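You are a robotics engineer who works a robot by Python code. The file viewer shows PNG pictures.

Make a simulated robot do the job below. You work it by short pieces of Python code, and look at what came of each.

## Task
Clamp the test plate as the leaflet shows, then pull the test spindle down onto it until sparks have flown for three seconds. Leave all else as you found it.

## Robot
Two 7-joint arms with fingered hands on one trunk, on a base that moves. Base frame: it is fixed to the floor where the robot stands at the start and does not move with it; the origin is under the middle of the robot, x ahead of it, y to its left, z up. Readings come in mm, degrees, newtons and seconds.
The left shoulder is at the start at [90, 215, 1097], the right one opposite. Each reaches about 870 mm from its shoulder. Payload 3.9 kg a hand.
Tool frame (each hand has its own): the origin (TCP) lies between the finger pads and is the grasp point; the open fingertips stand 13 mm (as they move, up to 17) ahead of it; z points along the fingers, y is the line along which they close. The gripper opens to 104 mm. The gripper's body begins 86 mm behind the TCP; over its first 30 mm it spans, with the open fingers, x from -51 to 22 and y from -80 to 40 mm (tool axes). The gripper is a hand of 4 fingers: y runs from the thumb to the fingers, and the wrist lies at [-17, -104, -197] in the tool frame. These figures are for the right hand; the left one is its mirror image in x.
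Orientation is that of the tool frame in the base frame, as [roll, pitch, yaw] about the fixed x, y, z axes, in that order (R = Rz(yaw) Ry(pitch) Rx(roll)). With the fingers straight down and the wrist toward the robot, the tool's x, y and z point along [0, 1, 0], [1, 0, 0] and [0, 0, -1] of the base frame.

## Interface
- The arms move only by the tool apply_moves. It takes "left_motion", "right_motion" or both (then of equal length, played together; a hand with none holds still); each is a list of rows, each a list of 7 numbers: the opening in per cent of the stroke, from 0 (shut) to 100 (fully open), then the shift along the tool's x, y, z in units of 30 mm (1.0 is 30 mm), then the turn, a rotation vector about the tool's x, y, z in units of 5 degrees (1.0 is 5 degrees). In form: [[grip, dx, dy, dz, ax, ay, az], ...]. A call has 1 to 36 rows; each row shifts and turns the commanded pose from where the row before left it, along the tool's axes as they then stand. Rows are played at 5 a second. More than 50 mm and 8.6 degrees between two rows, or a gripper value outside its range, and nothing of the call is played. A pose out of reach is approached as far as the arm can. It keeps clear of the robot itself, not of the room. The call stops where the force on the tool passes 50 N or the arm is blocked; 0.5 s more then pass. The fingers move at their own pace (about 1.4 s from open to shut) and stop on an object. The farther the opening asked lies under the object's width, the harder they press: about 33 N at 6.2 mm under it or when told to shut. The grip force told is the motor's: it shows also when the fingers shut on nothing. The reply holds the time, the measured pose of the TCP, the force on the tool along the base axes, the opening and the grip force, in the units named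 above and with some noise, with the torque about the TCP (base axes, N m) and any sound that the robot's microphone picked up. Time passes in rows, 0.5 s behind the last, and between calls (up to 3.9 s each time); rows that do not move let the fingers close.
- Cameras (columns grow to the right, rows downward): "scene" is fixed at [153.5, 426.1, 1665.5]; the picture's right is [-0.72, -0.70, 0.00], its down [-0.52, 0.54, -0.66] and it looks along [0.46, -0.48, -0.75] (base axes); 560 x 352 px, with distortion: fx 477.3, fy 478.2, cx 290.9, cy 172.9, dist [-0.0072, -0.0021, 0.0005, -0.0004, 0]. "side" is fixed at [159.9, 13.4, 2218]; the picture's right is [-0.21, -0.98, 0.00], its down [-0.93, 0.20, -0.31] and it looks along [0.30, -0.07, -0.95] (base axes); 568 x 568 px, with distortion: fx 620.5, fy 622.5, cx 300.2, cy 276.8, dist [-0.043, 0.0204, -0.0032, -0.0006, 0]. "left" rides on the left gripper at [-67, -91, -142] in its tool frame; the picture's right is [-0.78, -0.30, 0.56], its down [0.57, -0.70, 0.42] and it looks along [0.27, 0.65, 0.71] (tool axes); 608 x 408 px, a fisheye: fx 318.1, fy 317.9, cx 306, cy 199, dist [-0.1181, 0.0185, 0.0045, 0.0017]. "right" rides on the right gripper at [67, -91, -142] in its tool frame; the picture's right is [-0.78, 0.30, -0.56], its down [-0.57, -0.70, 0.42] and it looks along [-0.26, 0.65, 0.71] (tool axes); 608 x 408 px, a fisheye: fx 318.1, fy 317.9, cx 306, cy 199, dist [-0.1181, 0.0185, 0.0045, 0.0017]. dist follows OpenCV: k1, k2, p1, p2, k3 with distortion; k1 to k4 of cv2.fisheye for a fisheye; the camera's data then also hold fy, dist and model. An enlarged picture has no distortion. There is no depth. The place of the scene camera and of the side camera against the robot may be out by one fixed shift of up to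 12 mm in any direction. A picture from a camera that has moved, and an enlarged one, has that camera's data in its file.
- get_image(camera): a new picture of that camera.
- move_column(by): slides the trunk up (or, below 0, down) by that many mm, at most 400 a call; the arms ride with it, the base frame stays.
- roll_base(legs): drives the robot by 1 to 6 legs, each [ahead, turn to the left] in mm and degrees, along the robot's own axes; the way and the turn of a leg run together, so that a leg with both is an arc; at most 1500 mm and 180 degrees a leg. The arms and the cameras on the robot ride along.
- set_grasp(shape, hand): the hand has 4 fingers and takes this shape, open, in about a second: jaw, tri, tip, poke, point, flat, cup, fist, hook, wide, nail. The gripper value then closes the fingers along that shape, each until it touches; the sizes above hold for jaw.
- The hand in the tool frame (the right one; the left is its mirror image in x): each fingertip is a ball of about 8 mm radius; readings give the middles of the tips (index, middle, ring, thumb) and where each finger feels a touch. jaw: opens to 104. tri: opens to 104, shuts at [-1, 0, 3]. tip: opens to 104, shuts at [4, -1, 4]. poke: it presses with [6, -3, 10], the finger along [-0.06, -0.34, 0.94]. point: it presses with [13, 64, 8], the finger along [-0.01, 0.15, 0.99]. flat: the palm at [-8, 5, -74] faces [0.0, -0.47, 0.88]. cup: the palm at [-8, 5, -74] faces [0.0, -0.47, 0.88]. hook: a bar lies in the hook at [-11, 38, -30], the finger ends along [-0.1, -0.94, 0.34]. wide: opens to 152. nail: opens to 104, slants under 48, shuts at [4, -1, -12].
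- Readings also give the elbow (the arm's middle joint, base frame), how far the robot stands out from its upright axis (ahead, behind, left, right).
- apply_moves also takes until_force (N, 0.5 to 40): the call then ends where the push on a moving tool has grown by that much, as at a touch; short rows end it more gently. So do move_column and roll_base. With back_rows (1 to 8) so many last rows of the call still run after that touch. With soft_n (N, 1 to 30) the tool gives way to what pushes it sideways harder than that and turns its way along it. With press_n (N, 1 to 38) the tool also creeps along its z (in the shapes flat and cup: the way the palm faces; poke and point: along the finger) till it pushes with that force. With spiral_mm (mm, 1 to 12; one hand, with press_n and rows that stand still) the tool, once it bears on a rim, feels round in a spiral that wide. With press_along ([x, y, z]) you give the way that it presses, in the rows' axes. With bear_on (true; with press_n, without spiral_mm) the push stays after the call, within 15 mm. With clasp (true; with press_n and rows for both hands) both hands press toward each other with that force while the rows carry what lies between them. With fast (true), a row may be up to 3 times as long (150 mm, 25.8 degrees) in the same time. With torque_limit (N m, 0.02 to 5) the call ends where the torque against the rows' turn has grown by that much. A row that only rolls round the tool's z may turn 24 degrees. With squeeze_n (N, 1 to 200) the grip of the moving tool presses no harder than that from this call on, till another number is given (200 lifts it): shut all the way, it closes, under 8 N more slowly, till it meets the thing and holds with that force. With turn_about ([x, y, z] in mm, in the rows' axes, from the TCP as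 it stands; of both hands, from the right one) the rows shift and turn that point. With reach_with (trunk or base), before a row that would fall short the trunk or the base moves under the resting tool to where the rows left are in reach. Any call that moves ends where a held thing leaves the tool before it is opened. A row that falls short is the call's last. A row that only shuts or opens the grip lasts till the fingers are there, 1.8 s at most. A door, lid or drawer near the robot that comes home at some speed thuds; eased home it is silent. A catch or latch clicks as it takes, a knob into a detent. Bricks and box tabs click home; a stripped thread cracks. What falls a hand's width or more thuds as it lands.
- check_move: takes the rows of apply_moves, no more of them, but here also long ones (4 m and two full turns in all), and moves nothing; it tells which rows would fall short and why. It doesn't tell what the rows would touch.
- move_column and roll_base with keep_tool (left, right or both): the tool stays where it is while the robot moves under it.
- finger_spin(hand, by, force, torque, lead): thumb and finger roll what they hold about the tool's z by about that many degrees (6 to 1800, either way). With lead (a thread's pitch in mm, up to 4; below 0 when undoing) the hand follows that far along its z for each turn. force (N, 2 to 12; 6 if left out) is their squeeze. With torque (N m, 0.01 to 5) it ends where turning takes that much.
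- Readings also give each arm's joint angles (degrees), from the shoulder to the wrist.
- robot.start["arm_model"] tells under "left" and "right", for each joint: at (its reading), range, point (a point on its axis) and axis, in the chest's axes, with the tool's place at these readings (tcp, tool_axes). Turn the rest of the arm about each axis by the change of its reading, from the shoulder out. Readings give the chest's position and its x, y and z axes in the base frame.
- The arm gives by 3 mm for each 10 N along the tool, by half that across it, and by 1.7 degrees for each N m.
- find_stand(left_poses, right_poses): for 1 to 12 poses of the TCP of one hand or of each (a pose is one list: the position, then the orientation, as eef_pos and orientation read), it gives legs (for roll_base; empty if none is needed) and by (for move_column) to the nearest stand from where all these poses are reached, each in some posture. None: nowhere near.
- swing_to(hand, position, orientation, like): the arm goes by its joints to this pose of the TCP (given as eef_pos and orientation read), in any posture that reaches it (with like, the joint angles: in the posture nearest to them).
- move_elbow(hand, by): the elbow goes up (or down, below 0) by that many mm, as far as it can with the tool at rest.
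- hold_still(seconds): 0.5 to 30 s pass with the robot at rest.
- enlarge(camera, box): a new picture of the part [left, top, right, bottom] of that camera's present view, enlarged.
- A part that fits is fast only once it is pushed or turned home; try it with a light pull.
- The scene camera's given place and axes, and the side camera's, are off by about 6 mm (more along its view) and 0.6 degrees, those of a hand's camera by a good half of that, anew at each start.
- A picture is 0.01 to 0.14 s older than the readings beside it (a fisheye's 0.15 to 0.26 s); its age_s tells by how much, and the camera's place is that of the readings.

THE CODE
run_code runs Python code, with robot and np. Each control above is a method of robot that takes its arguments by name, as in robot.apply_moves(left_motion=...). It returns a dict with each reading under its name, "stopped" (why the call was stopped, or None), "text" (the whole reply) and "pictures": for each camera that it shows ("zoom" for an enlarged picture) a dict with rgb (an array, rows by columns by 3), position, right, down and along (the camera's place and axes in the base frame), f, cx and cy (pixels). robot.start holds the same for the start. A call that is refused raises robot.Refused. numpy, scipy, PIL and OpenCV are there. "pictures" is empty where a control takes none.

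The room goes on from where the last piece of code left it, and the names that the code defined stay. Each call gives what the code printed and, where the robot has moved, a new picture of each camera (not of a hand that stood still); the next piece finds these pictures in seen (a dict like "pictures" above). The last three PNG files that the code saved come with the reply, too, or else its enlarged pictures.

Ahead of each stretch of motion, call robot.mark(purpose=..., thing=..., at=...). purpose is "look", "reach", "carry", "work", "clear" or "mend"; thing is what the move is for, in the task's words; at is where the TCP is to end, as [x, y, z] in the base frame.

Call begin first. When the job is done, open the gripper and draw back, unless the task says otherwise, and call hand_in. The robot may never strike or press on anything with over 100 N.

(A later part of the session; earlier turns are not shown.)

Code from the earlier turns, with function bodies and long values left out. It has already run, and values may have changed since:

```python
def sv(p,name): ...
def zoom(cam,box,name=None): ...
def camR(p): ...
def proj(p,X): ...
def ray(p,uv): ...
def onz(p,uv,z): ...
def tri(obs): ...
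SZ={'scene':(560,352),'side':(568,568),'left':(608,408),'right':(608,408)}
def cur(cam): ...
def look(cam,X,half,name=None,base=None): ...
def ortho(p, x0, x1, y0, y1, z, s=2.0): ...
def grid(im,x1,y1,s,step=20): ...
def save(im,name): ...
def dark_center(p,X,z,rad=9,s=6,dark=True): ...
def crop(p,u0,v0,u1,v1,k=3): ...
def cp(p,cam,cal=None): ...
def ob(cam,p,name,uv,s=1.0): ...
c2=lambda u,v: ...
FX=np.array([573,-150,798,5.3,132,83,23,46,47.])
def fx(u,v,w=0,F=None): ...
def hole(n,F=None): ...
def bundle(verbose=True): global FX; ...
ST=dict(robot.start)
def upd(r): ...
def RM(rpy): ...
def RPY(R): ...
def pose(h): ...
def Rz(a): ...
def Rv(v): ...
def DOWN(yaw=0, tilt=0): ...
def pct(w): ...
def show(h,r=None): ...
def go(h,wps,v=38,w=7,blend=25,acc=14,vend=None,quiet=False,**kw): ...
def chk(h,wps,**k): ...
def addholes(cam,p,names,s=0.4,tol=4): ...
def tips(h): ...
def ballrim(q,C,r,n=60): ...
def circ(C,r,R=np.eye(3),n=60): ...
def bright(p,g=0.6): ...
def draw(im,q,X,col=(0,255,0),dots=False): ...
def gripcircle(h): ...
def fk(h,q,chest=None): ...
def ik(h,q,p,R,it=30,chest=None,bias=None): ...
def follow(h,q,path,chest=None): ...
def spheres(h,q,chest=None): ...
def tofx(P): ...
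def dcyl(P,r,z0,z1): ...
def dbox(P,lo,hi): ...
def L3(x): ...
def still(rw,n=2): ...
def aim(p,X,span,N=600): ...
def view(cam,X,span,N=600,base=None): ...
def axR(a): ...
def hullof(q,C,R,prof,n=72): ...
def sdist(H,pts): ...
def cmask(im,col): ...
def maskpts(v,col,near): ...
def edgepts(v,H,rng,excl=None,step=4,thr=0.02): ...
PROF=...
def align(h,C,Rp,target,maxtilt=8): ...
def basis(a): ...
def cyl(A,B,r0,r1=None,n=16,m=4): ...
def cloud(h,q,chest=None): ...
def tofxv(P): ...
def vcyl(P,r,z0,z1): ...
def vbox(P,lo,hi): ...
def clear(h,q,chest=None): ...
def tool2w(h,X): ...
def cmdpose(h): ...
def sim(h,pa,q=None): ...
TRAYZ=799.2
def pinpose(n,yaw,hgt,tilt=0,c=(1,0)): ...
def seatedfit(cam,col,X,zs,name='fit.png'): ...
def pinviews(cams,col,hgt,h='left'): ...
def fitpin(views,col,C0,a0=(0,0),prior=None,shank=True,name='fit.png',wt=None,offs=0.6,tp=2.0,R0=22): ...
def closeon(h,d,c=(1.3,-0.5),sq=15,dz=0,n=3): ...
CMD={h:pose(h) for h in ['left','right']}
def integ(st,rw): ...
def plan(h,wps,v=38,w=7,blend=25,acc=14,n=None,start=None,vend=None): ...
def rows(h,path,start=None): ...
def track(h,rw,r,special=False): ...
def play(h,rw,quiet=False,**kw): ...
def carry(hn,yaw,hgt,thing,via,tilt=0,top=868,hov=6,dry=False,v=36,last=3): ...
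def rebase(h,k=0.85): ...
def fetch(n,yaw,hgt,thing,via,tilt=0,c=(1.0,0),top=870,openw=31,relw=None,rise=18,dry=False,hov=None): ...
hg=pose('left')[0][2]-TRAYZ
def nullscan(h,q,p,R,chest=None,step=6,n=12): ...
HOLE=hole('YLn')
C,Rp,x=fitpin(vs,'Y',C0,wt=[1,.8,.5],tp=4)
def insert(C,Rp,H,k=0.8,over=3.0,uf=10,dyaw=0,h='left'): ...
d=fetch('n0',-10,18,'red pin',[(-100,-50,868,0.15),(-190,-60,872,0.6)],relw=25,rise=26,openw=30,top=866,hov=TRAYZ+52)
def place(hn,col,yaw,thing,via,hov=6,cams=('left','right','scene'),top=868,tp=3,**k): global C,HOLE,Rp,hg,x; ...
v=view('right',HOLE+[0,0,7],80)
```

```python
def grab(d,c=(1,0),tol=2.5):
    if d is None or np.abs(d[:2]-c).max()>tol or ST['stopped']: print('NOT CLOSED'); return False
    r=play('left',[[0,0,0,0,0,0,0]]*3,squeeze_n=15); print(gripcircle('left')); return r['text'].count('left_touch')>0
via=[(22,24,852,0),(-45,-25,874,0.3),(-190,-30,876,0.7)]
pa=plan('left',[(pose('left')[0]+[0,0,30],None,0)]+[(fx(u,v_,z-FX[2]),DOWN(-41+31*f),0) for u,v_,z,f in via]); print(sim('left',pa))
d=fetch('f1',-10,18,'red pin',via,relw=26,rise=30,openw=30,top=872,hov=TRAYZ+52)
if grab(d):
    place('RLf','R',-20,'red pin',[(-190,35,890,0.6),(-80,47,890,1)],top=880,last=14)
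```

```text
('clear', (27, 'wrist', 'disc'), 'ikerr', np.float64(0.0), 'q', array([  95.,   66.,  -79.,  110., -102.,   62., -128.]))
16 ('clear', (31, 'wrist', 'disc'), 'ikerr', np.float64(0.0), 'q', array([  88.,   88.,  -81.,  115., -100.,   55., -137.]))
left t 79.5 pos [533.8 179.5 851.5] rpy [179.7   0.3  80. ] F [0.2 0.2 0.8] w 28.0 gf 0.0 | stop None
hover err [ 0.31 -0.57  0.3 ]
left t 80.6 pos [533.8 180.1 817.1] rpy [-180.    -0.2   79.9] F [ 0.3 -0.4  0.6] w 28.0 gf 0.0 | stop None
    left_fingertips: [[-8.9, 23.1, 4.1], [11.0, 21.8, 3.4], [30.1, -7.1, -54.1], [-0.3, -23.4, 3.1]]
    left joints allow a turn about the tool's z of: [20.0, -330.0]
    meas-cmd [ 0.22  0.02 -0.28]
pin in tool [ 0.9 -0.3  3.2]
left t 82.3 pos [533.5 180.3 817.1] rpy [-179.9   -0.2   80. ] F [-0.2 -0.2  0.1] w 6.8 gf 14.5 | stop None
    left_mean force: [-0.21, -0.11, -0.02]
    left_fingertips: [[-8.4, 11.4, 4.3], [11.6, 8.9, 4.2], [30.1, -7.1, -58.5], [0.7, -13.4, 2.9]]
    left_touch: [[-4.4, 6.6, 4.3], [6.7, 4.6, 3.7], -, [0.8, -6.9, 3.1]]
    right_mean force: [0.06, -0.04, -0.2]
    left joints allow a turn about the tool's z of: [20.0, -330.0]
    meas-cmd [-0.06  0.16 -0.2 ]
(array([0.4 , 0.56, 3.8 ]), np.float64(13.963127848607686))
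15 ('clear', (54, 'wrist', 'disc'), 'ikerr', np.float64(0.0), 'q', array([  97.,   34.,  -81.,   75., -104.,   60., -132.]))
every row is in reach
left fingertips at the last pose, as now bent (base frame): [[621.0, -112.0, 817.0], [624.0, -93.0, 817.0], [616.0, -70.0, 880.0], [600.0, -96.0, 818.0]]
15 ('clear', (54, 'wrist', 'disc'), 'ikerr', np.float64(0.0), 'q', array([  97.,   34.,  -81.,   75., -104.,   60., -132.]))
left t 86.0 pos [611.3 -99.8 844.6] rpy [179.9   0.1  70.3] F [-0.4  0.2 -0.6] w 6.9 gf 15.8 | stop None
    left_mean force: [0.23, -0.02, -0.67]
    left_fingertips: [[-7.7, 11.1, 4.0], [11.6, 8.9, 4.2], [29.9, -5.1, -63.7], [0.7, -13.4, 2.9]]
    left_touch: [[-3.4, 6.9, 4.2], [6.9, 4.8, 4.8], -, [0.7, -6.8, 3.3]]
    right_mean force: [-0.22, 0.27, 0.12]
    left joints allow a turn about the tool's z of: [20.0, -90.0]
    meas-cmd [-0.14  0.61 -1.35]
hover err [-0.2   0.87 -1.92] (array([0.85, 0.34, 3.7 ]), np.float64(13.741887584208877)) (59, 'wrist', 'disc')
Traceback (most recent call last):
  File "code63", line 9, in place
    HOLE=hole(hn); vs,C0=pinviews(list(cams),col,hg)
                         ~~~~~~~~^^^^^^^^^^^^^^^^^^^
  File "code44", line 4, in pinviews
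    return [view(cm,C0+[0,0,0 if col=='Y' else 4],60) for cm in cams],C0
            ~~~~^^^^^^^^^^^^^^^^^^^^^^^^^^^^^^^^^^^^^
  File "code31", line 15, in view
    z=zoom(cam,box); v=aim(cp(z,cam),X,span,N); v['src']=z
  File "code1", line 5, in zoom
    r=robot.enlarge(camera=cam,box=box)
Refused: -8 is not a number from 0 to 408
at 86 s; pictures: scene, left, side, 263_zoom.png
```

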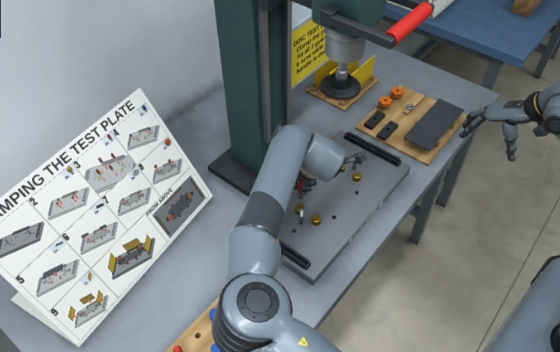

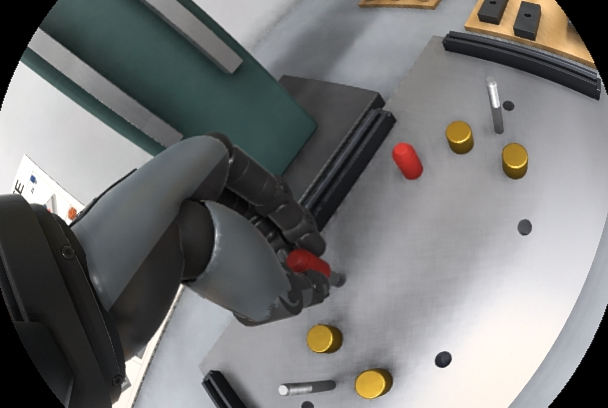

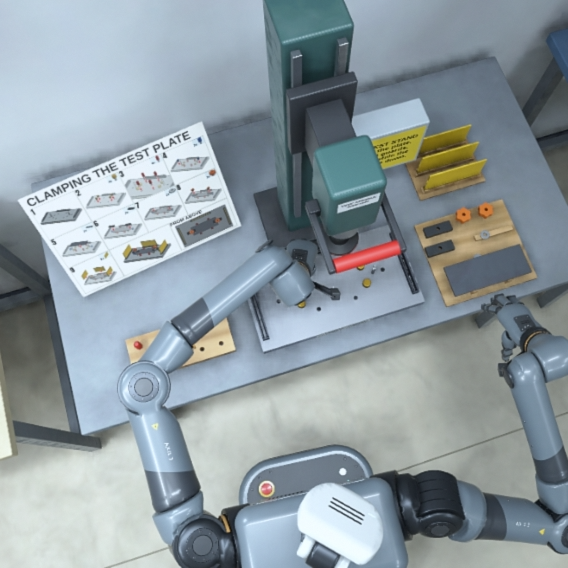

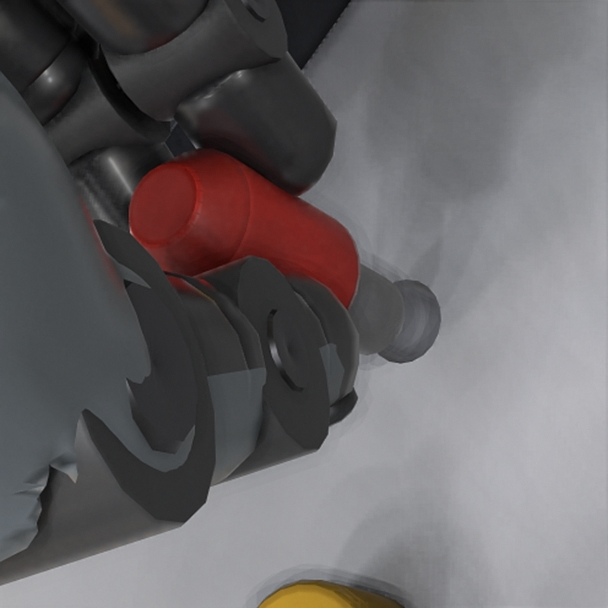

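```python
def inview(cam,X,m=6):
    u,v=proj(cp(cur(cam),cam),X)[0]; W,H=SZ[cam]; return -m<u<W+m and -m<v<H+m
def pinviews(cams,col,hgt,h='left'):
    p,R=pose(h); c,_=gripcircle(h); C0=p+R@np.array([c[0],c[1],3.3])-[0,0,hgt-3.3]; out=[]
    for cm in cams:
        try: out.append(view(cm,C0+[0,0,0],60))
        except robot.Refused: pass
    return out,C0
HOLE=hole('RLf'); vs,C0=pinviews(['left','scene'],'R',hg)
C,Rp,x=fitpin(vs,'R',C0,wt=[1,.5],tp=3); print(C-C0,x,'tip-hole',C-18*Rp[:,2]-HOLE)
```

```text
[ 0.47 -0.56  2.98] [612.38 -99.68 829.68   2.31  -0.62   0.01  -0.01   3.32  11.52] tip-hole [-0.88  1.45  7.07]
at 86 s; pictures: fit.png
```

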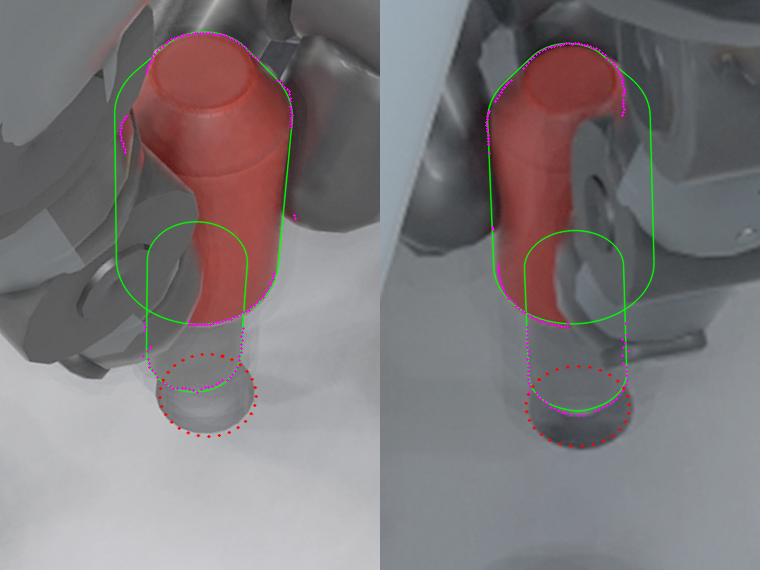

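```python
zp=lambda C,R:np.r_[(C[2]-C0[2]-0.5)/0.25]
C,Rp,x=fitpin(vs,'R',C0,wt=[1,.6],tp=3,offs=0.15,prior=zp); print(C-C0,x,'tip-hole',C-18*Rp[:,2]-HOLE)
```

```text
[ 1.73 -0.2   0.62] [613.64 -99.33 827.32   4.25  -0.17   0.    -0.01   0.47   0.35] tip-hole [-0.22  1.67  4.75]
at 86 s; pictures: fit.png
```

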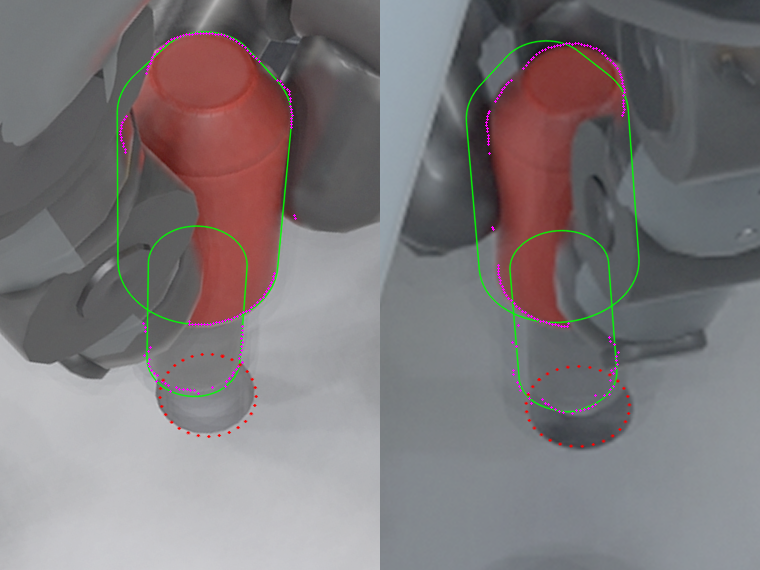

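```python
Rp=axR(np.radians([2.3,-0.6])); C=HOLE+[-0.6,1.1,5.5]+18*Rp[:,2]
rebase('left')
T,RT=insert(C,Rp,HOLE,k=0.7)
v=view('scene',HOLE+[0,0,10],80); save(bright(v,0.6),'b.png')
```

```text
7 ('clear', (63, 'wrist', 'disc'), 'ikerr', np.float64(0.0), 'q', array([  96.,   34.,  -84.,   78., -107.,   57., -128.]))
left t 87.7 pos [ 612.4 -100.8  822.3] rpy [178.6  -0.3  70.4] F [-0.3  0.5  4.6] w 6.8 gf 15.2 | stop None
    left_fingertips: [[-7.7, 11.1, 4.0], [11.6, 8.9, 4.2], [29.9, -5.1, -63.7], [0.7, -13.4, 2.9]]
    left_touch: [[-4.2, 6.9, 2.4], [7.7, 4.5, 5.2], -, [1.2, -6.9, 3.7]]
    left joints allow a turn about the tool's z of: [20.0, -90.0]
    meas-cmd [ 1.47 -0.15  4.23]
seat err [ 1.47 -0.15  1.23] (74, 'fore', 'disc')
at 88 s; pictures: scene, left, side, b.png
```

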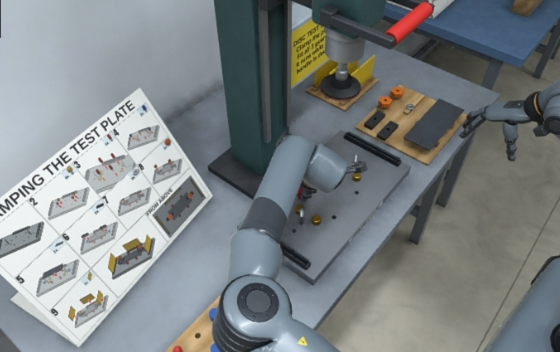

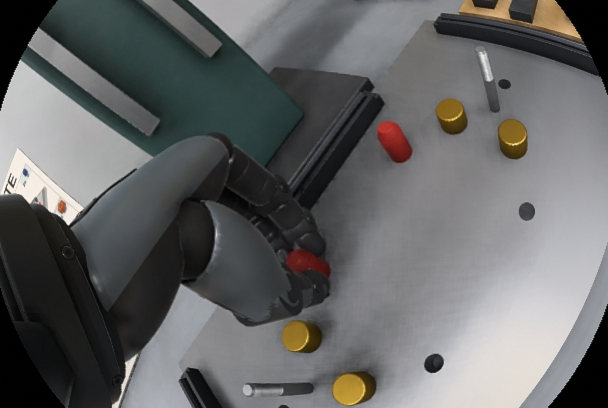

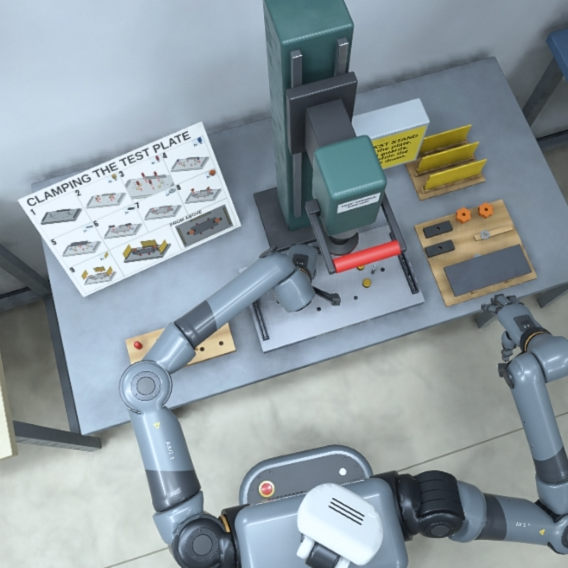

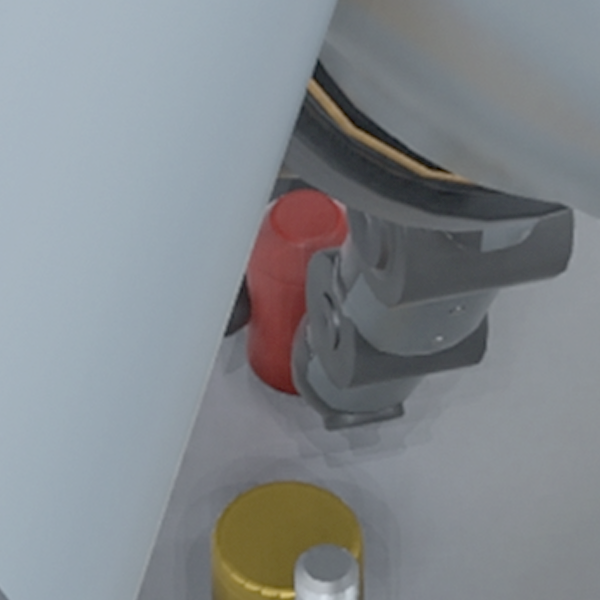

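```python
def place(hn,col,yaw,thing,via,hov=6,cams=('left','right','scene'),top=868,tp=3,**k):
    global HOLE,C,Rp,x,hg,vs,C0
    hg=pose('left')[0][2]-TRAYZ
    pa=carry(hn,yaw,hg,thing,via,hov=hov,dry=True,top=top,**k)
    o=follow('left',ST['left_joint angles'],pa); cl=min(clear('left',q)[0] for q,e in o)
    if cl<12 or 'every row' not in robot.check_move(left_motion=rows('left',pa))['text']: print('NOT RUN'); return
    carry(hn,yaw,hg,thing,via,hov=hov,top=top,**k)
    HOLE=hole(hn); vs,C0=pinviews(list(cams),col,hg)
    C,Rp,x=fitpin(vs,col,C0,wt=[1,.8,.5][:len(vs)],tp=tp); print(C-C0,x,'tip-hole',C-18*Rp[:,2]-HOLE)
d=fetch('n2',5,18,'red pin',[(-70,40,876,0.1),(-190,0,878,0.5)],relw=26,rise=32,openw=28,top=872,hov=TRAYZ+52,c=(1,1))
if grab(d):
    place('RRn','R',3,'red pin',[(-150,-75,870,0.5),(0,-58,864,1)],top=870,last=8)
```

```text
15 ('clear', (61, 'wrist', 'disc'), 'ikerr', np.float64(0.0), 'q', array([  93.,  100.,  -86.,  128., -105.,   62., -119.]))
left t 93.0 pos [481.  221.6 851.7] rpy [-179.9   -0.4   94.5] F [-1.   0.2  0.7] w 27.4 gf 0.1 | stop None
hover err [ 2.29 -0.01  0.5 ]
left t 94.1 pos [478.7 221.  818.9] rpy [180.    0.   95.1] F [ 0.1 -0.3  0.3] w 27.4 gf 0.1 | stop None
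    left_fingertips: [[-9.3, 21.5, 4.2], [11.0, 22.1, 4.3], [30.2, -6.8, -54.5], [0.0, -23.5, 2.7]]
    left joints allow a turn about the tool's z of: [30.0, -310.0]
    meas-cmd [-0.01 -0.42  0.98]
pin in tool [1.6  1.07 5.  ]
left t 95.8 pos [478.7 221.4 818.9] rpy [180.    0.   95.1] F [ 0.7  0.  -0.1] w 7.9 gf 15.1 | stop None
    left_mean force: [0.16, -0.05, 0.36]
    left_fingertips: [[-9.0, 12.1, 2.9], [11.4, 10.0, 3.1], [29.6, -7.2, -60.4], [-0.4, -12.8, 2.3]]
    left_touch: [[-5.1, 8.3, 3.4], [7.0, 7.0, 3.0], -, [-0.2, -6.5, 3.1]]
    right_mean force: [-0.03, -0.06, 0.06]
    left joints allow a turn about the tool's z of: [30.0, -310.0]
    meas-cmd [-0.01 -0.02  0.69]
(array([0.2 , 1.34, 2.77]), np.float64(14.155366715559868))
18 ('clear', (31, 'fore', 'disc'), 'ikerr', np.float64(0.0), 'q', array([ 107.,   13.,  -81.,   70., -109.,   80.,  -96.]))
every row is in reach
left fingertips at the last pose, as now bent (base frame): [[539.0, -208.0, 821.0], [536.0, -189.0, 822.0], [518.0, -171.0, 885.0], [515.0, -201.0, 823.0]]
18 ('clear', (31, 'fore', 'disc'), 'ikerr', np.float64(0.0), 'q', array([ 107.,   13.,  -81.,   70., -109.,   80.,  -96.]))
left t 99.9 pos [ 526.8 -201.   848.9] rpy [-179.9   -0.2   92.7] F [ 0.4  1.  -0.1] w 8.0 gf 14.4 | stop None
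    left_mean force: [0.04, -0.53, -0.32]
    left_fingertips: [[-9.0, 12.1, 2.9], [11.4, 10.0, 3.1], [28.8, -4.7, -64.4], [-0.4, -12.8, 2.3]]
    left_touch: [[-5.2, 7.8, 3.8], [6.9, 7.3, 4.1], -, [-0.3, -6.0, 3.0]]
    right_mean force: [-0.21, 0.11, 0.08]
    left joints allow a turn about the tool's z of: [60.0, -40.0]
    meas-cmd [0.76 0.34 0.4 ]
hover err [1.09 0.48 0.58] (array([0.2 , 1.34, 2.77]), np.float64(14.155366715559868)) (34, 'fore', 'disc')
[-1.11  0.14  0.92] [ 527.02 -200.59  830.12    4.21   -1.03   -0.     -0.01    3.78   10.63    0.14   -0.01] tip-hole [-1.86  1.22  7.55]
at 100 s; pictures: scene, left, side, fit.png
```

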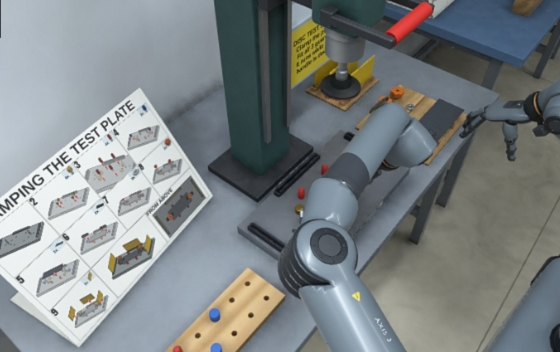

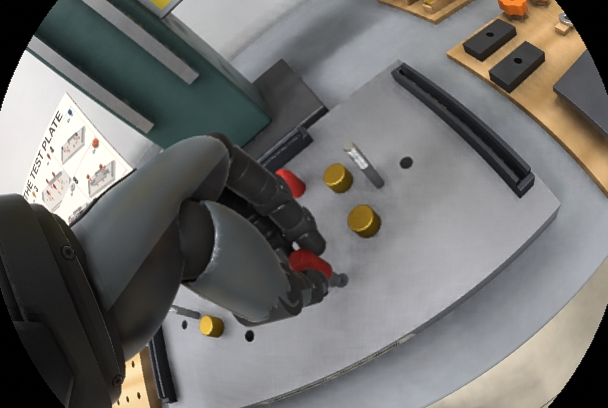

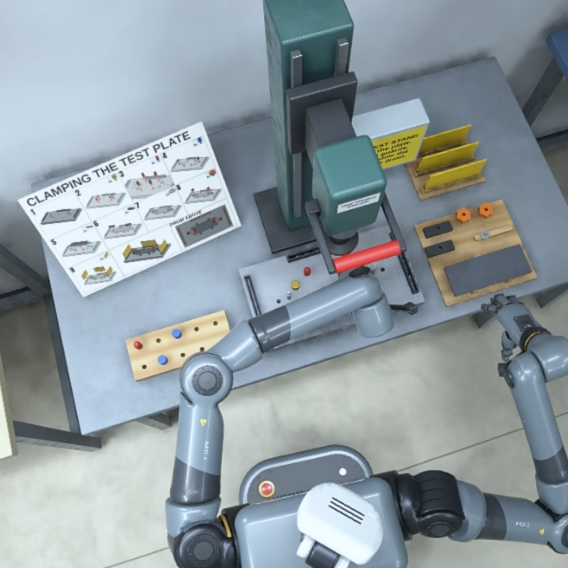

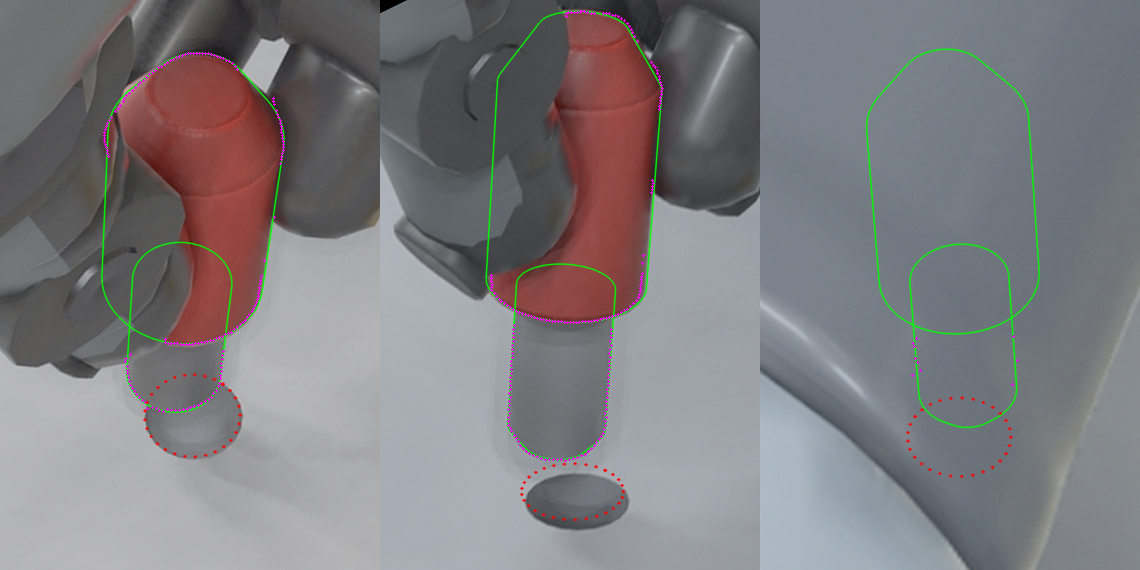

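```python
rebase('left')
T,RT=insert(C,Rp,HOLE,k=0.8)
print(pose('left')[0][2]-FX[2],hg)
v=view('right',HOLE+[0,0,7],80); save(bright(v,0.6),'b.png')
```

```text
8 ('clear', (39, 'fore', 'disc'), 'ikerr', np.float64(0.0), 'q', array([ 106.,   13.,  -85.,   73., -113.,   78.,  -91.]))
left t 101.8 pos [ 527.  -201.7  824.7] rpy [176.8   1.2  92.7] F [-0.8 -0.4  5.1] w 7.0 gf 15.4 | stop None
    left_fingertips: [[-9.0, 12.1, 2.9], [10.9, 8.5, 3.2], [30.4, -3.9, -64.2], [0.0, -12.3, 3.0]]
    left_touch: [[-5.2, 8.0, 4.7], [6.2, 6.2, 3.6], -, [0.2, -5.8, 3.2]]
    left joints allow a turn about the tool's z of: [60.0, -40.0]
    meas-cmd [ 0.5  -0.01  4.34]
seat err [ 0.5  -0.01  1.34] (61, 'fore', 'disc')
20.078150546862503 19.699999999999932
at 102 s; pictures: scene, left, side, b.png
```

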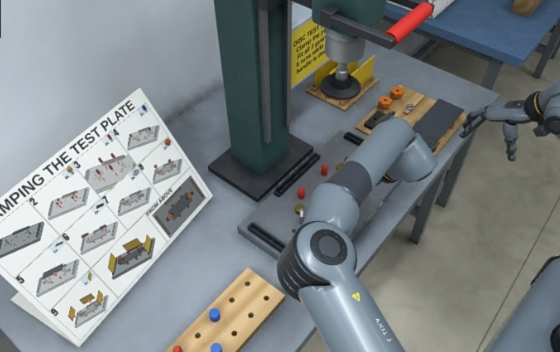

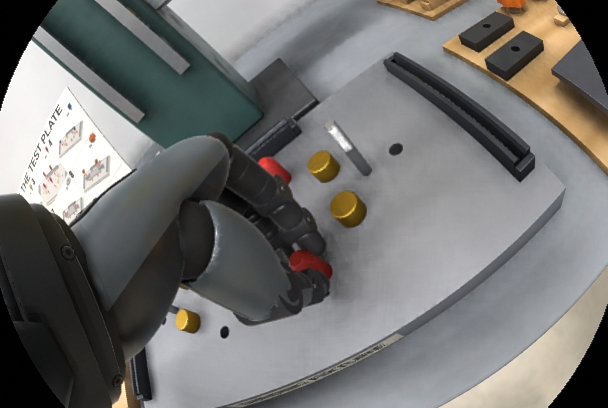

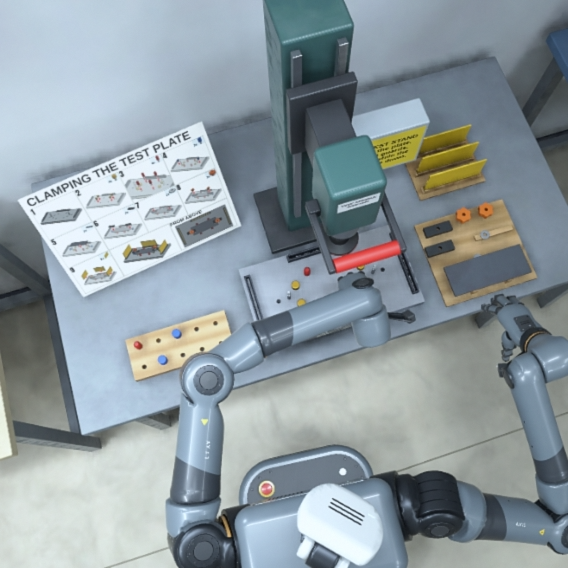

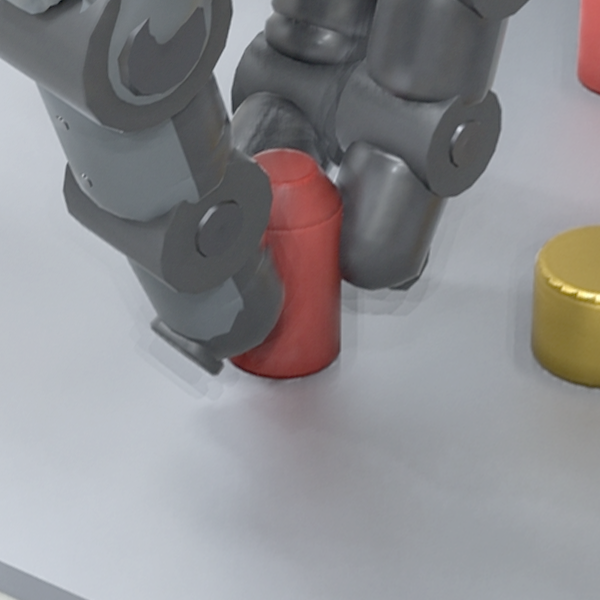

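```python
d=fetch('f4',10,18,'red pin',[(20,-58,858,0.1),(-150,-70,868,0.5)],relw=26,rise=29,openw=29,top=868,hov=TRAYZ+52)
if grab(d):
    place('RLn','R',-5,'red pin',[(-170,-65,870,0.6),(-85,-58,866,1)],top=868,last=8)
```

```text
19 ('clear', (46, 'fore', 'disc'), 'ikerr', np.float64(0.0), 'q', array([  92.,  106.,  -91.,  116., -100.,   55., -133.]))
left t 107.9 pos [517.7 318.2 849.4] rpy [179.9   0.3 100.1] F [-0.5  0.3  0.3] w 28.1 gf 0.1 | stop None
hover err [-2.89  0.2  -1.8 ]
left t 109.0 pos [518.6 318.5 817.7] rpy [-179.9    0.   100. ] F [-0.5 -0.3 -0.4] w 28.1 gf 0.1 | stop None
    left_fingertips: [[-8.4, 22.0, 4.3], [10.9, 22.3, 4.4], [29.7, -8.2, -52.9], [1.1, -22.8, 3.0]]
    left joints allow a turn about the tool's z of: [20.0, -320.0]
    meas-cmd [-1.39  0.35  0.14]
pin in tool [0.16 1.88 3.8 ]
left t 110.7 pos [518.9 318.3 818.1] rpy [-179.9    0.   100. ] F [-0.6 -0.7  0.1] w 9.7 gf 10.5 | stop None
    left_mean force: [0.02, 0.1, 0.19]
    left_fingertips: [[-7.5, 13.7, 4.1], [11.6, 9.2, 2.9], [30.0, -7.8, -57.6], [0.3, -11.9, 1.8]]
    left_touch: [[-4.4, 8.9, 4.4], [6.4, 6.6, 3.3], -, [-1.1, -5.5, 3.2]]
    right_mean force: [0.12, -0.3, 0.21]
    left joints allow a turn about the tool's z of: [20.0, -320.0]
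    meas-cmd [-0.77  0.11  0.38]
(array([-0.19,  1.94,  2.93]), np.float64(13.847420110035417))
18 ('clear', (56, 'fore', 'disc'), 'ikerr', np.float64(0.0), 'q', array([ 102.,   34.,  -80.,   93., -111.,   76., -100.]))
every row is in reach
left fingertips at the last pose, as now bent (base frame): [[532.0, -118.0, 819.0], [529.0, -99.0, 820.0], [514.0, -79.0, 881.0], [507.0, -108.0, 821.0]]
18 ('clear', (56, 'fore', 'disc'), 'ikerr', np.float64(0.0), 'q', array([ 102.,   34.,  -80.,   93., -111.,   76., -100.]))
left t 114.9 pos [ 518.1 -109.5  846.3] rpy [-179.9   -0.3   85.4] F [ 0.1 -0.6 -0.5] w 6.6 gf 15.5 | stop None
    left_mean force: [-0.01, -0.03, -0.56]
    left_fingertips: [[-7.5, 13.7, 4.1], [10.4, 7.4, 3.5], [29.6, -4.8, -63.9], [0.2, -10.7, 1.8]]
    left_touch: [[-4.7, 9.6, 4.1], [6.9, 5.6, 2.6], -, [0.0, -5.2, 3.8]]
    right_mean force: [-0.17, -0.39, -0.07]
    left joints allow a turn about the tool's z of: [50.0, -100.0]
    meas-cmd [ 1.02 -0.41 -0.86]
hover err [ 1.45 -0.59 -1.22] (array([-1.5 ,  2.18,  3.13]), np.float64(12.99093947380829)) (53, 'fore', 'disc')
[-0.71  1.26  1.25] [ 519.44 -109.89  828.64    2.71   -1.79    0.02   -0.01   -9.75    0.96   -1.79    5.52] tip-hole [-0.44  0.29  6.05]
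at 115 s; pictures: scene, left, side, fit.png
```

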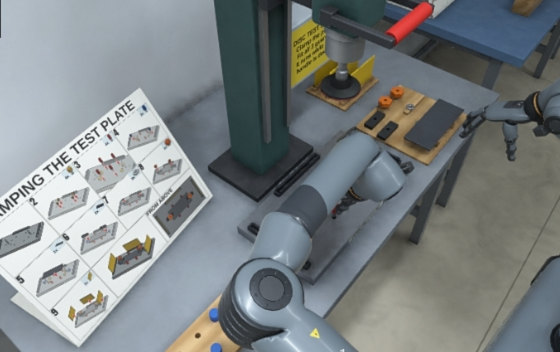

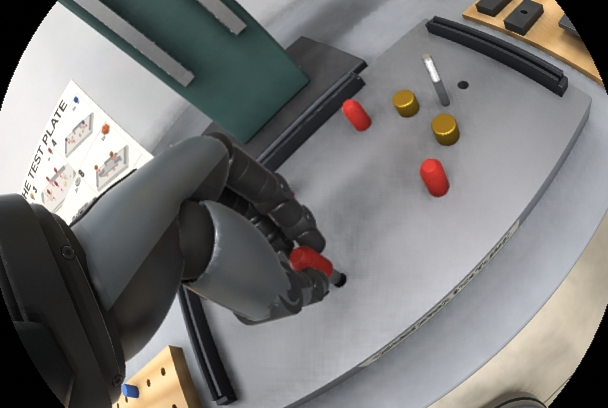

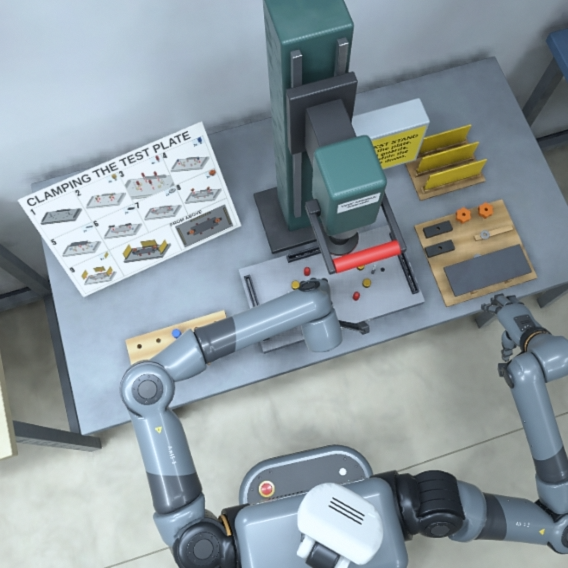

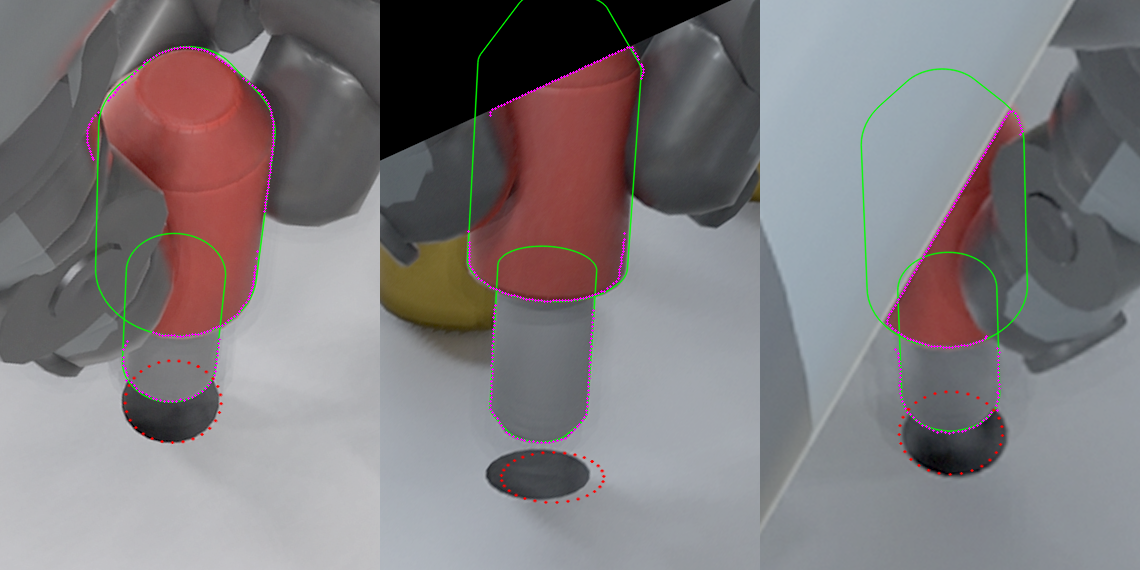

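```python
rebase('left')
T,RT=insert(C,Rp,HOLE,k=0.8)
seat=pose('left')[0][2]-FX[2]-hg; print('seat',seat)
v=view('scene',HOLE+[0,0,7],80); save(bright(v,0.6),'b.png')
if abs(seat)<2:
    d=fetch('f2',5,17,'blue post',[(-70,-55,860,0.1),(-170,-55,868,0.5)],relw=26,rise=29,openw=30,top=866,hov=TRAYZ+48,c=(0.5,-0.5))
    if grab(d,c=(0.5,-0.5)):
        hg=pose('left')[0][2]-TRAYZ
        pa=carry('BR',-38,hg,'blue post',[(-150,-85,874,0.4),(50,-92,874,0.95),(128,-70,856,1),(137,-25,848,1)],top=870,dry=True)
        o=follow('left',ST['left_joint angles'],pa)
        for (p_,R_,g_),(q_,e_) in list(zip(pa,o))[8:]: print(tofx(p_).round(),clear('left',q_),round(q_[6]),round(e_))
```

```text
8 ('clear', (57, 'fore', 'disc'), 'ikerr', np.float64(0.0), 'q', array([ 103.,   34.,  -86.,   95., -114.,   72.,  -94.]))
left t 116.8 pos [ 518.3 -108.6  822.8] rpy [177.6   1.   85.4] F [0.2 0.1 3.7] w 7.0 gf 14.8 | stop None
    left_fingertips: [[-8.2, 12.7, 4.3], [10.4, 7.4, 3.5], [29.6, -4.8, -63.9], [0.2, -10.7, 1.8]]
    left_touch: [[-5.3, 9.3, 3.6], [6.6, 6.5, 4.2], -, [-1.4, -5.3, 2.9]]
    left joints allow a turn about the tool's z of: [50.0, -120.0]
    meas-cmd [1.1 0.3 3.6]
seat err [1.1 0.3 0.6] (71, 'fore', 'disc')
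seat -0.7218494531375654
14 ('clear', (62, 'fore', 'disc'), 'ikerr', np.float64(0.0), 'q', array([  94.,   93.,  -89.,  118., -105.,   59., -123.]))
left t 121.5 pos [530.3 228.3 847.2] rpy [179.7   0.2  94.8] F [-0.3 -0.3  0.9] w 30.1 gf 0.1 | stop None
hover err [0.43 0.54 0.  ]
left t 122.7 pos [529.4 225.8 814.9] rpy [-180.    -0.2   94.9] F [ 0.  -0.5  0.2] w 30.1 gf 0.1 | stop None
    left_fingertips: [[-9.4, 23.2, 4.1], [11.0, 23.2, 5.0], [29.8, -7.4, -54.4], [0.3, -23.4, 3.7]]
    left joints allow a turn about the tool's z of: [30.0, -320.0]
    meas-cmd [-0.33 -1.37 -1.12]
pin in tool [2.41 0.13 2.01]
left t 124.4 pos [529.3 225.8 815.1] rpy [-180.    -0.1   94.9] F [-0.7 -0.1  0.2] w 12.0 gf 10.6 | stop None
    left_mean force: [0.33, 0.17, 0.13]
    left_fingertips: [[-8.3, 13.2, 4.3], [10.6, 9.7, 4.5], [29.4, -6.9, -59.0], [-0.1, -16.9, 2.9]]
    left_touch: [[-4.9, 8.2, 4.1], [6.8, 5.8, 4.1], -, [-1.2, -11.0, 2.2]]
    right_mean force: [-0.07, -0.1, 0.05]
    left joints allow a turn about the tool's z of: [30.0, -320.0]
    meas-cmd [-0.3  -0.96 -0.64]
(array([-1.16, -1.02,  3.9 ]), np.float64(15.913602290220524))
22 ('clear', (9, 'fore', 'disc'), 'ikerr', np.float64(0.0), 'q', array([ 101.,    2.,  -76.,   41.,  -97.,   56., -156.]))
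every row is in reach
left fingertips at the last pose, as now bent (base frame): [[591.0, -294.0, 817.0], [600.0, -277.0, 817.0], [599.0, -252.0, 880.0], [572.0, -269.0, 818.0]]
[-185.  -73.  873.] (188, 'hand', 'disc') -109 0
[-151.  -83.  874.] (166, 'fore', 'disc') -108 0
[-115.  -86.  874.] (139, 'fore', 'disc') -110 0
[-80. -87. 874.] (112, 'fore', 'disc') -113 0
[-44. -89. 874.] (86, 'fore', 'disc') -116 0
[ -8. -90. 874.] (62, 'fore', 'disc') -121 0
[ 28. -91. 874.] (42, 'fore', 'disc') -126 0
[ 62. -88. 871.] (27, 'fore', 'disc') -131 0
[ 96. -79. 863.] (24, 'fore', 'disc') -134 0
[125. -65. 856.] (16, 'fore', 'disc') -140 0
[134. -39. 850.] (9, 'fore', 'disc') -146 0
[135. -17. 848.] (13, 'fore', 'disc') -152 0
[132.  -2. 848.] (15, 'fore', 'disc') -155 0
[131.   1. 845.] (19, 'fore', 'disc') -156 0
at 124 s; pictures: scene, left, side, b.png
```

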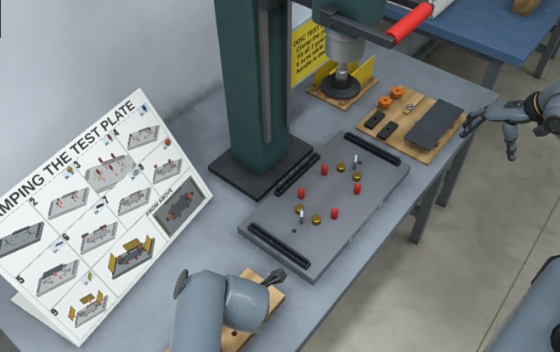

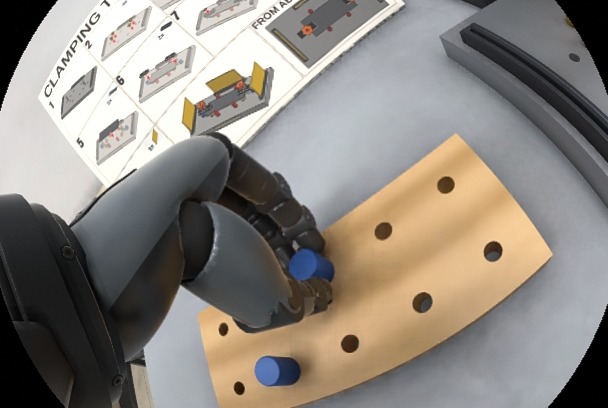

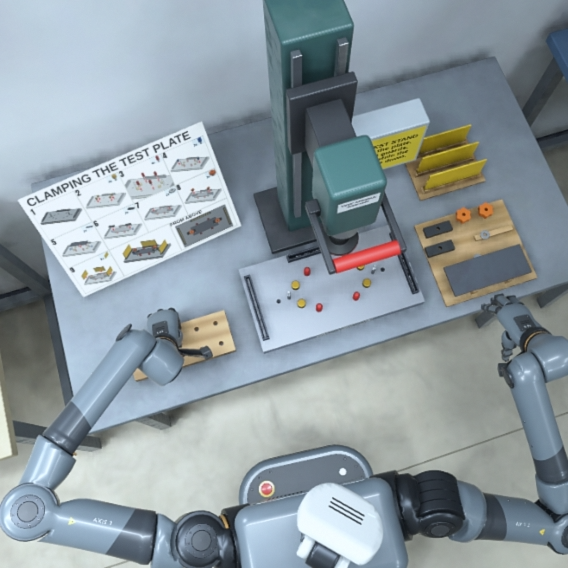

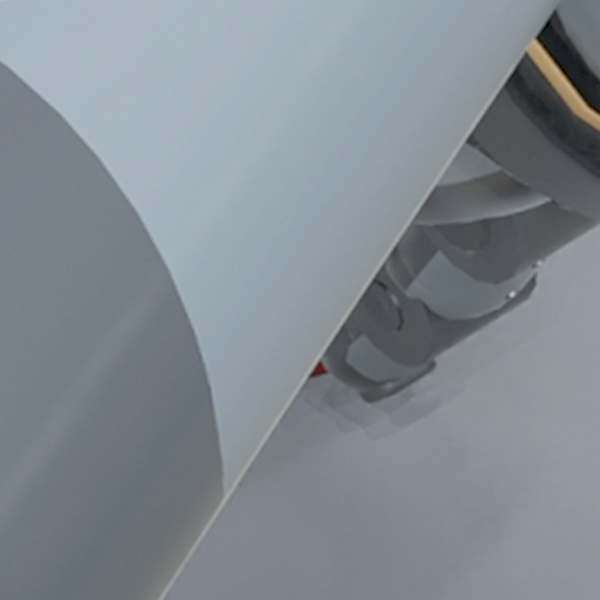

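```python
h='left'; p,R0=CMD[h]; c,_=gripcircle(h); R=DOWN(-41)
T=hole('BR')+[0,0,hg-3.3]-R@np.array([c[0]-.3,c[1]+.5,3.3]); Hv=T+[0,0,24]
wps=[(p+[0,0,22],R0,0),([p[0],p[1],868],R0,0),(fx(-150,-88,68),DOWN(-15),0),(fx(45,-95,66),DOWN(-46),0),(fx(120,-75,44),DOWN(-52),0),(fx(137,-28,42),DOWN(-47),0),(Hv+[0,0,1],R,0),(Hv,R,0)]
pa=plan(h,wps,v=36,acc=8,blend=[0,25,30,30,25,15,1],vend=3)
o=follow('left',ST['left_joint angles'],pa)
for (p_,R_,g_),(q_,e_) in list(zip(pa,o))[12:]: print(tofx(p_).round(),clear('left',q_),round(q_[6]),round(e_))
txt=robot.check_move(left_motion=rows(h,pa))['text']; print(txt[:100])
if min(clear(h,q)[0] for q,e in o)>=15 and 'every row' in txt:
    robot.mark(purpose='carry',thing='blue post',at=L3(T))
    r=play(h,still(rows(h,pa),2)); print(pose(h)[0]-Hv,clear(h,ST['left_joint angles']))
    HOLE=hole('BR'); vs,C0=pinviews(['left','right','scene'],'B',hg)
    C,Rp,x=fitpin(vs,'B',C0,wt=[1,.8,.5],tp=3); print(C-C0,x,'tip-hole',C-18*Rp[:,2]-HOLE)
```

```text
[-45. -92. 872.] (91, 'fore', 'disc') -124 0
[ -9. -93. 871.] (65, 'fore', 'disc') -130 0
[ 26. -94. 871.] (39, 'fore', 'disc') -138 0
[ 61. -90. 866.] (19, 'fore', 'disc') -145 0
[ 94. -82. 856.] (10, 'fore', 'disc') -151 0
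[121. -66. 849.] (19, 'fore', 'disc') -158 0
[133. -40. 847.] (20, 'fore', 'disc') -161 0
[135. -18. 846.] (20, 'fore', 'disc') -161 0
[132.  -4. 846.] (20, 'fore', 'disc') -160 0
[131.   1. 845.] (21, 'fore', 'disc') -160 0
every row is in reach
left fingertips at the last pose, as now bent (base frame): [[591.0, -294.0, 8
at 124 s; pictures: scene, side
```

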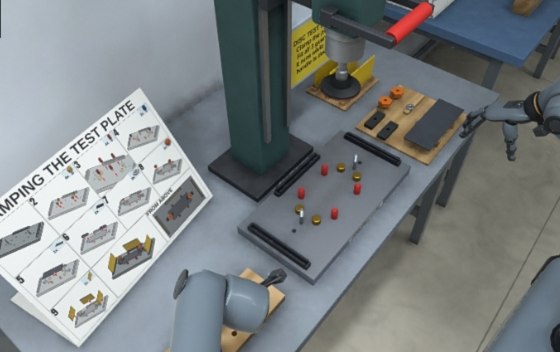

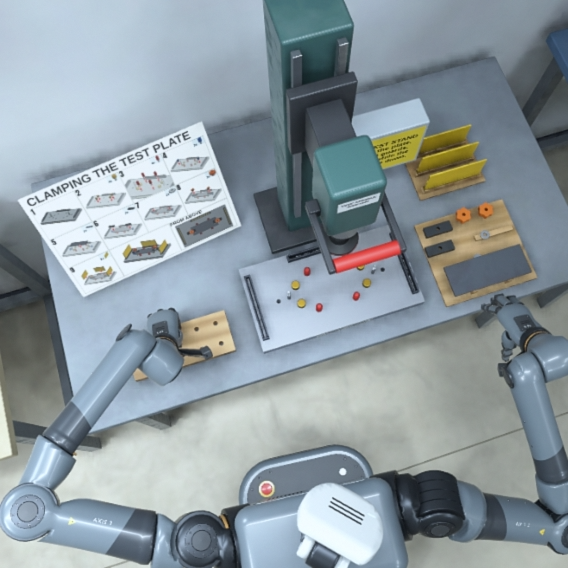

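```python
wps=[(p+[0,0,22],R0,0),([p[0],p[1],868],R0,0),(fx(-150,-88,64),DOWN(-15),0),(fx(35,-95,48),DOWN(-46),0),(fx(120,-78,42),DOWN(-52),0),(fx(137,-28,42),DOWN(-47),0),(Hv+[0,0,1],R,0),(Hv,R,0)]
pa=plan(h,wps,v=36,acc=8,blend=[0,25,30,30,25,15,1],vend=3); print(sim(h,pa))
o=follow('left',ST['left_joint angles'],pa)
txt=robot.check_move(left_motion=rows(h,pa))['text']; print(txt[:100])
if min(clear(h,q)[0] for q,e in o)>=15 and 'every row' in txt:
    robot.mark(purpose='carry',thing='blue post',at=L3(T))
    r=play(h,still(rows(h,pa),2)); print(pose(h)[0]-Hv,clear(h,ST['left_joint angles']))
    HOLE=hole('BR'); vs,C0=pinviews(['left','right','scene'],'B',hg)
    C,Rp,x=fitpin(vs,'B',C0,wt=[1,.8,.5],tp=3); print(C-C0,x,'tip-hole',C-18*Rp[:,2]-HOLE)
```

```text
('clear', (16, 'fore', 'disc'), 'ikerr', np.float64(0.0), 'q', array([ 101.,    3.,  -77.,   40.,  -93.,   55., -160.]))
every row is in reach
left fingertips at the last pose, as now bent (base frame): [[591.0, -294.0, 8
left t 129.4 pos [ 585.1 -280.1  845. ] rpy [-179.6    0.5   49.1] F [ 0.2  0.3 -0.1] w 10.2 gf 10.7 | stop None
    left_mean force: [-0.06, 0.02, -0.88]
    left_fingertips: [[-8.3, 13.2, 4.3], [10.6, 9.7, 4.5], [28.9, -4.7, -65.7], [-0.1, -15.8, 2.8]]
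    left_touch: [[-5.3, 7.6, 4.1], [6.8, 5.7, 4.1], -, [-0.5, -10.7, 2.8]]
    right_mean force: [0.12, -0.22, 0.23]
    left joints allow a turn about the tool's z of: [0.0, -30.0]
    meas-cmd [1.1  0.79 0.33]
[1.57 1.13 0.48] (23, 'fore', 'disc')
[-1.41  0.13 -0.32] [ 582.66 -280.5   828.79    0.75   -1.21    0.01    0.    -12.67   -2.49   -5.86   -2.66] tip-hole [0.25 1.86 6.17]
at 129 s; pictures: scene, left, side, fit.png
```

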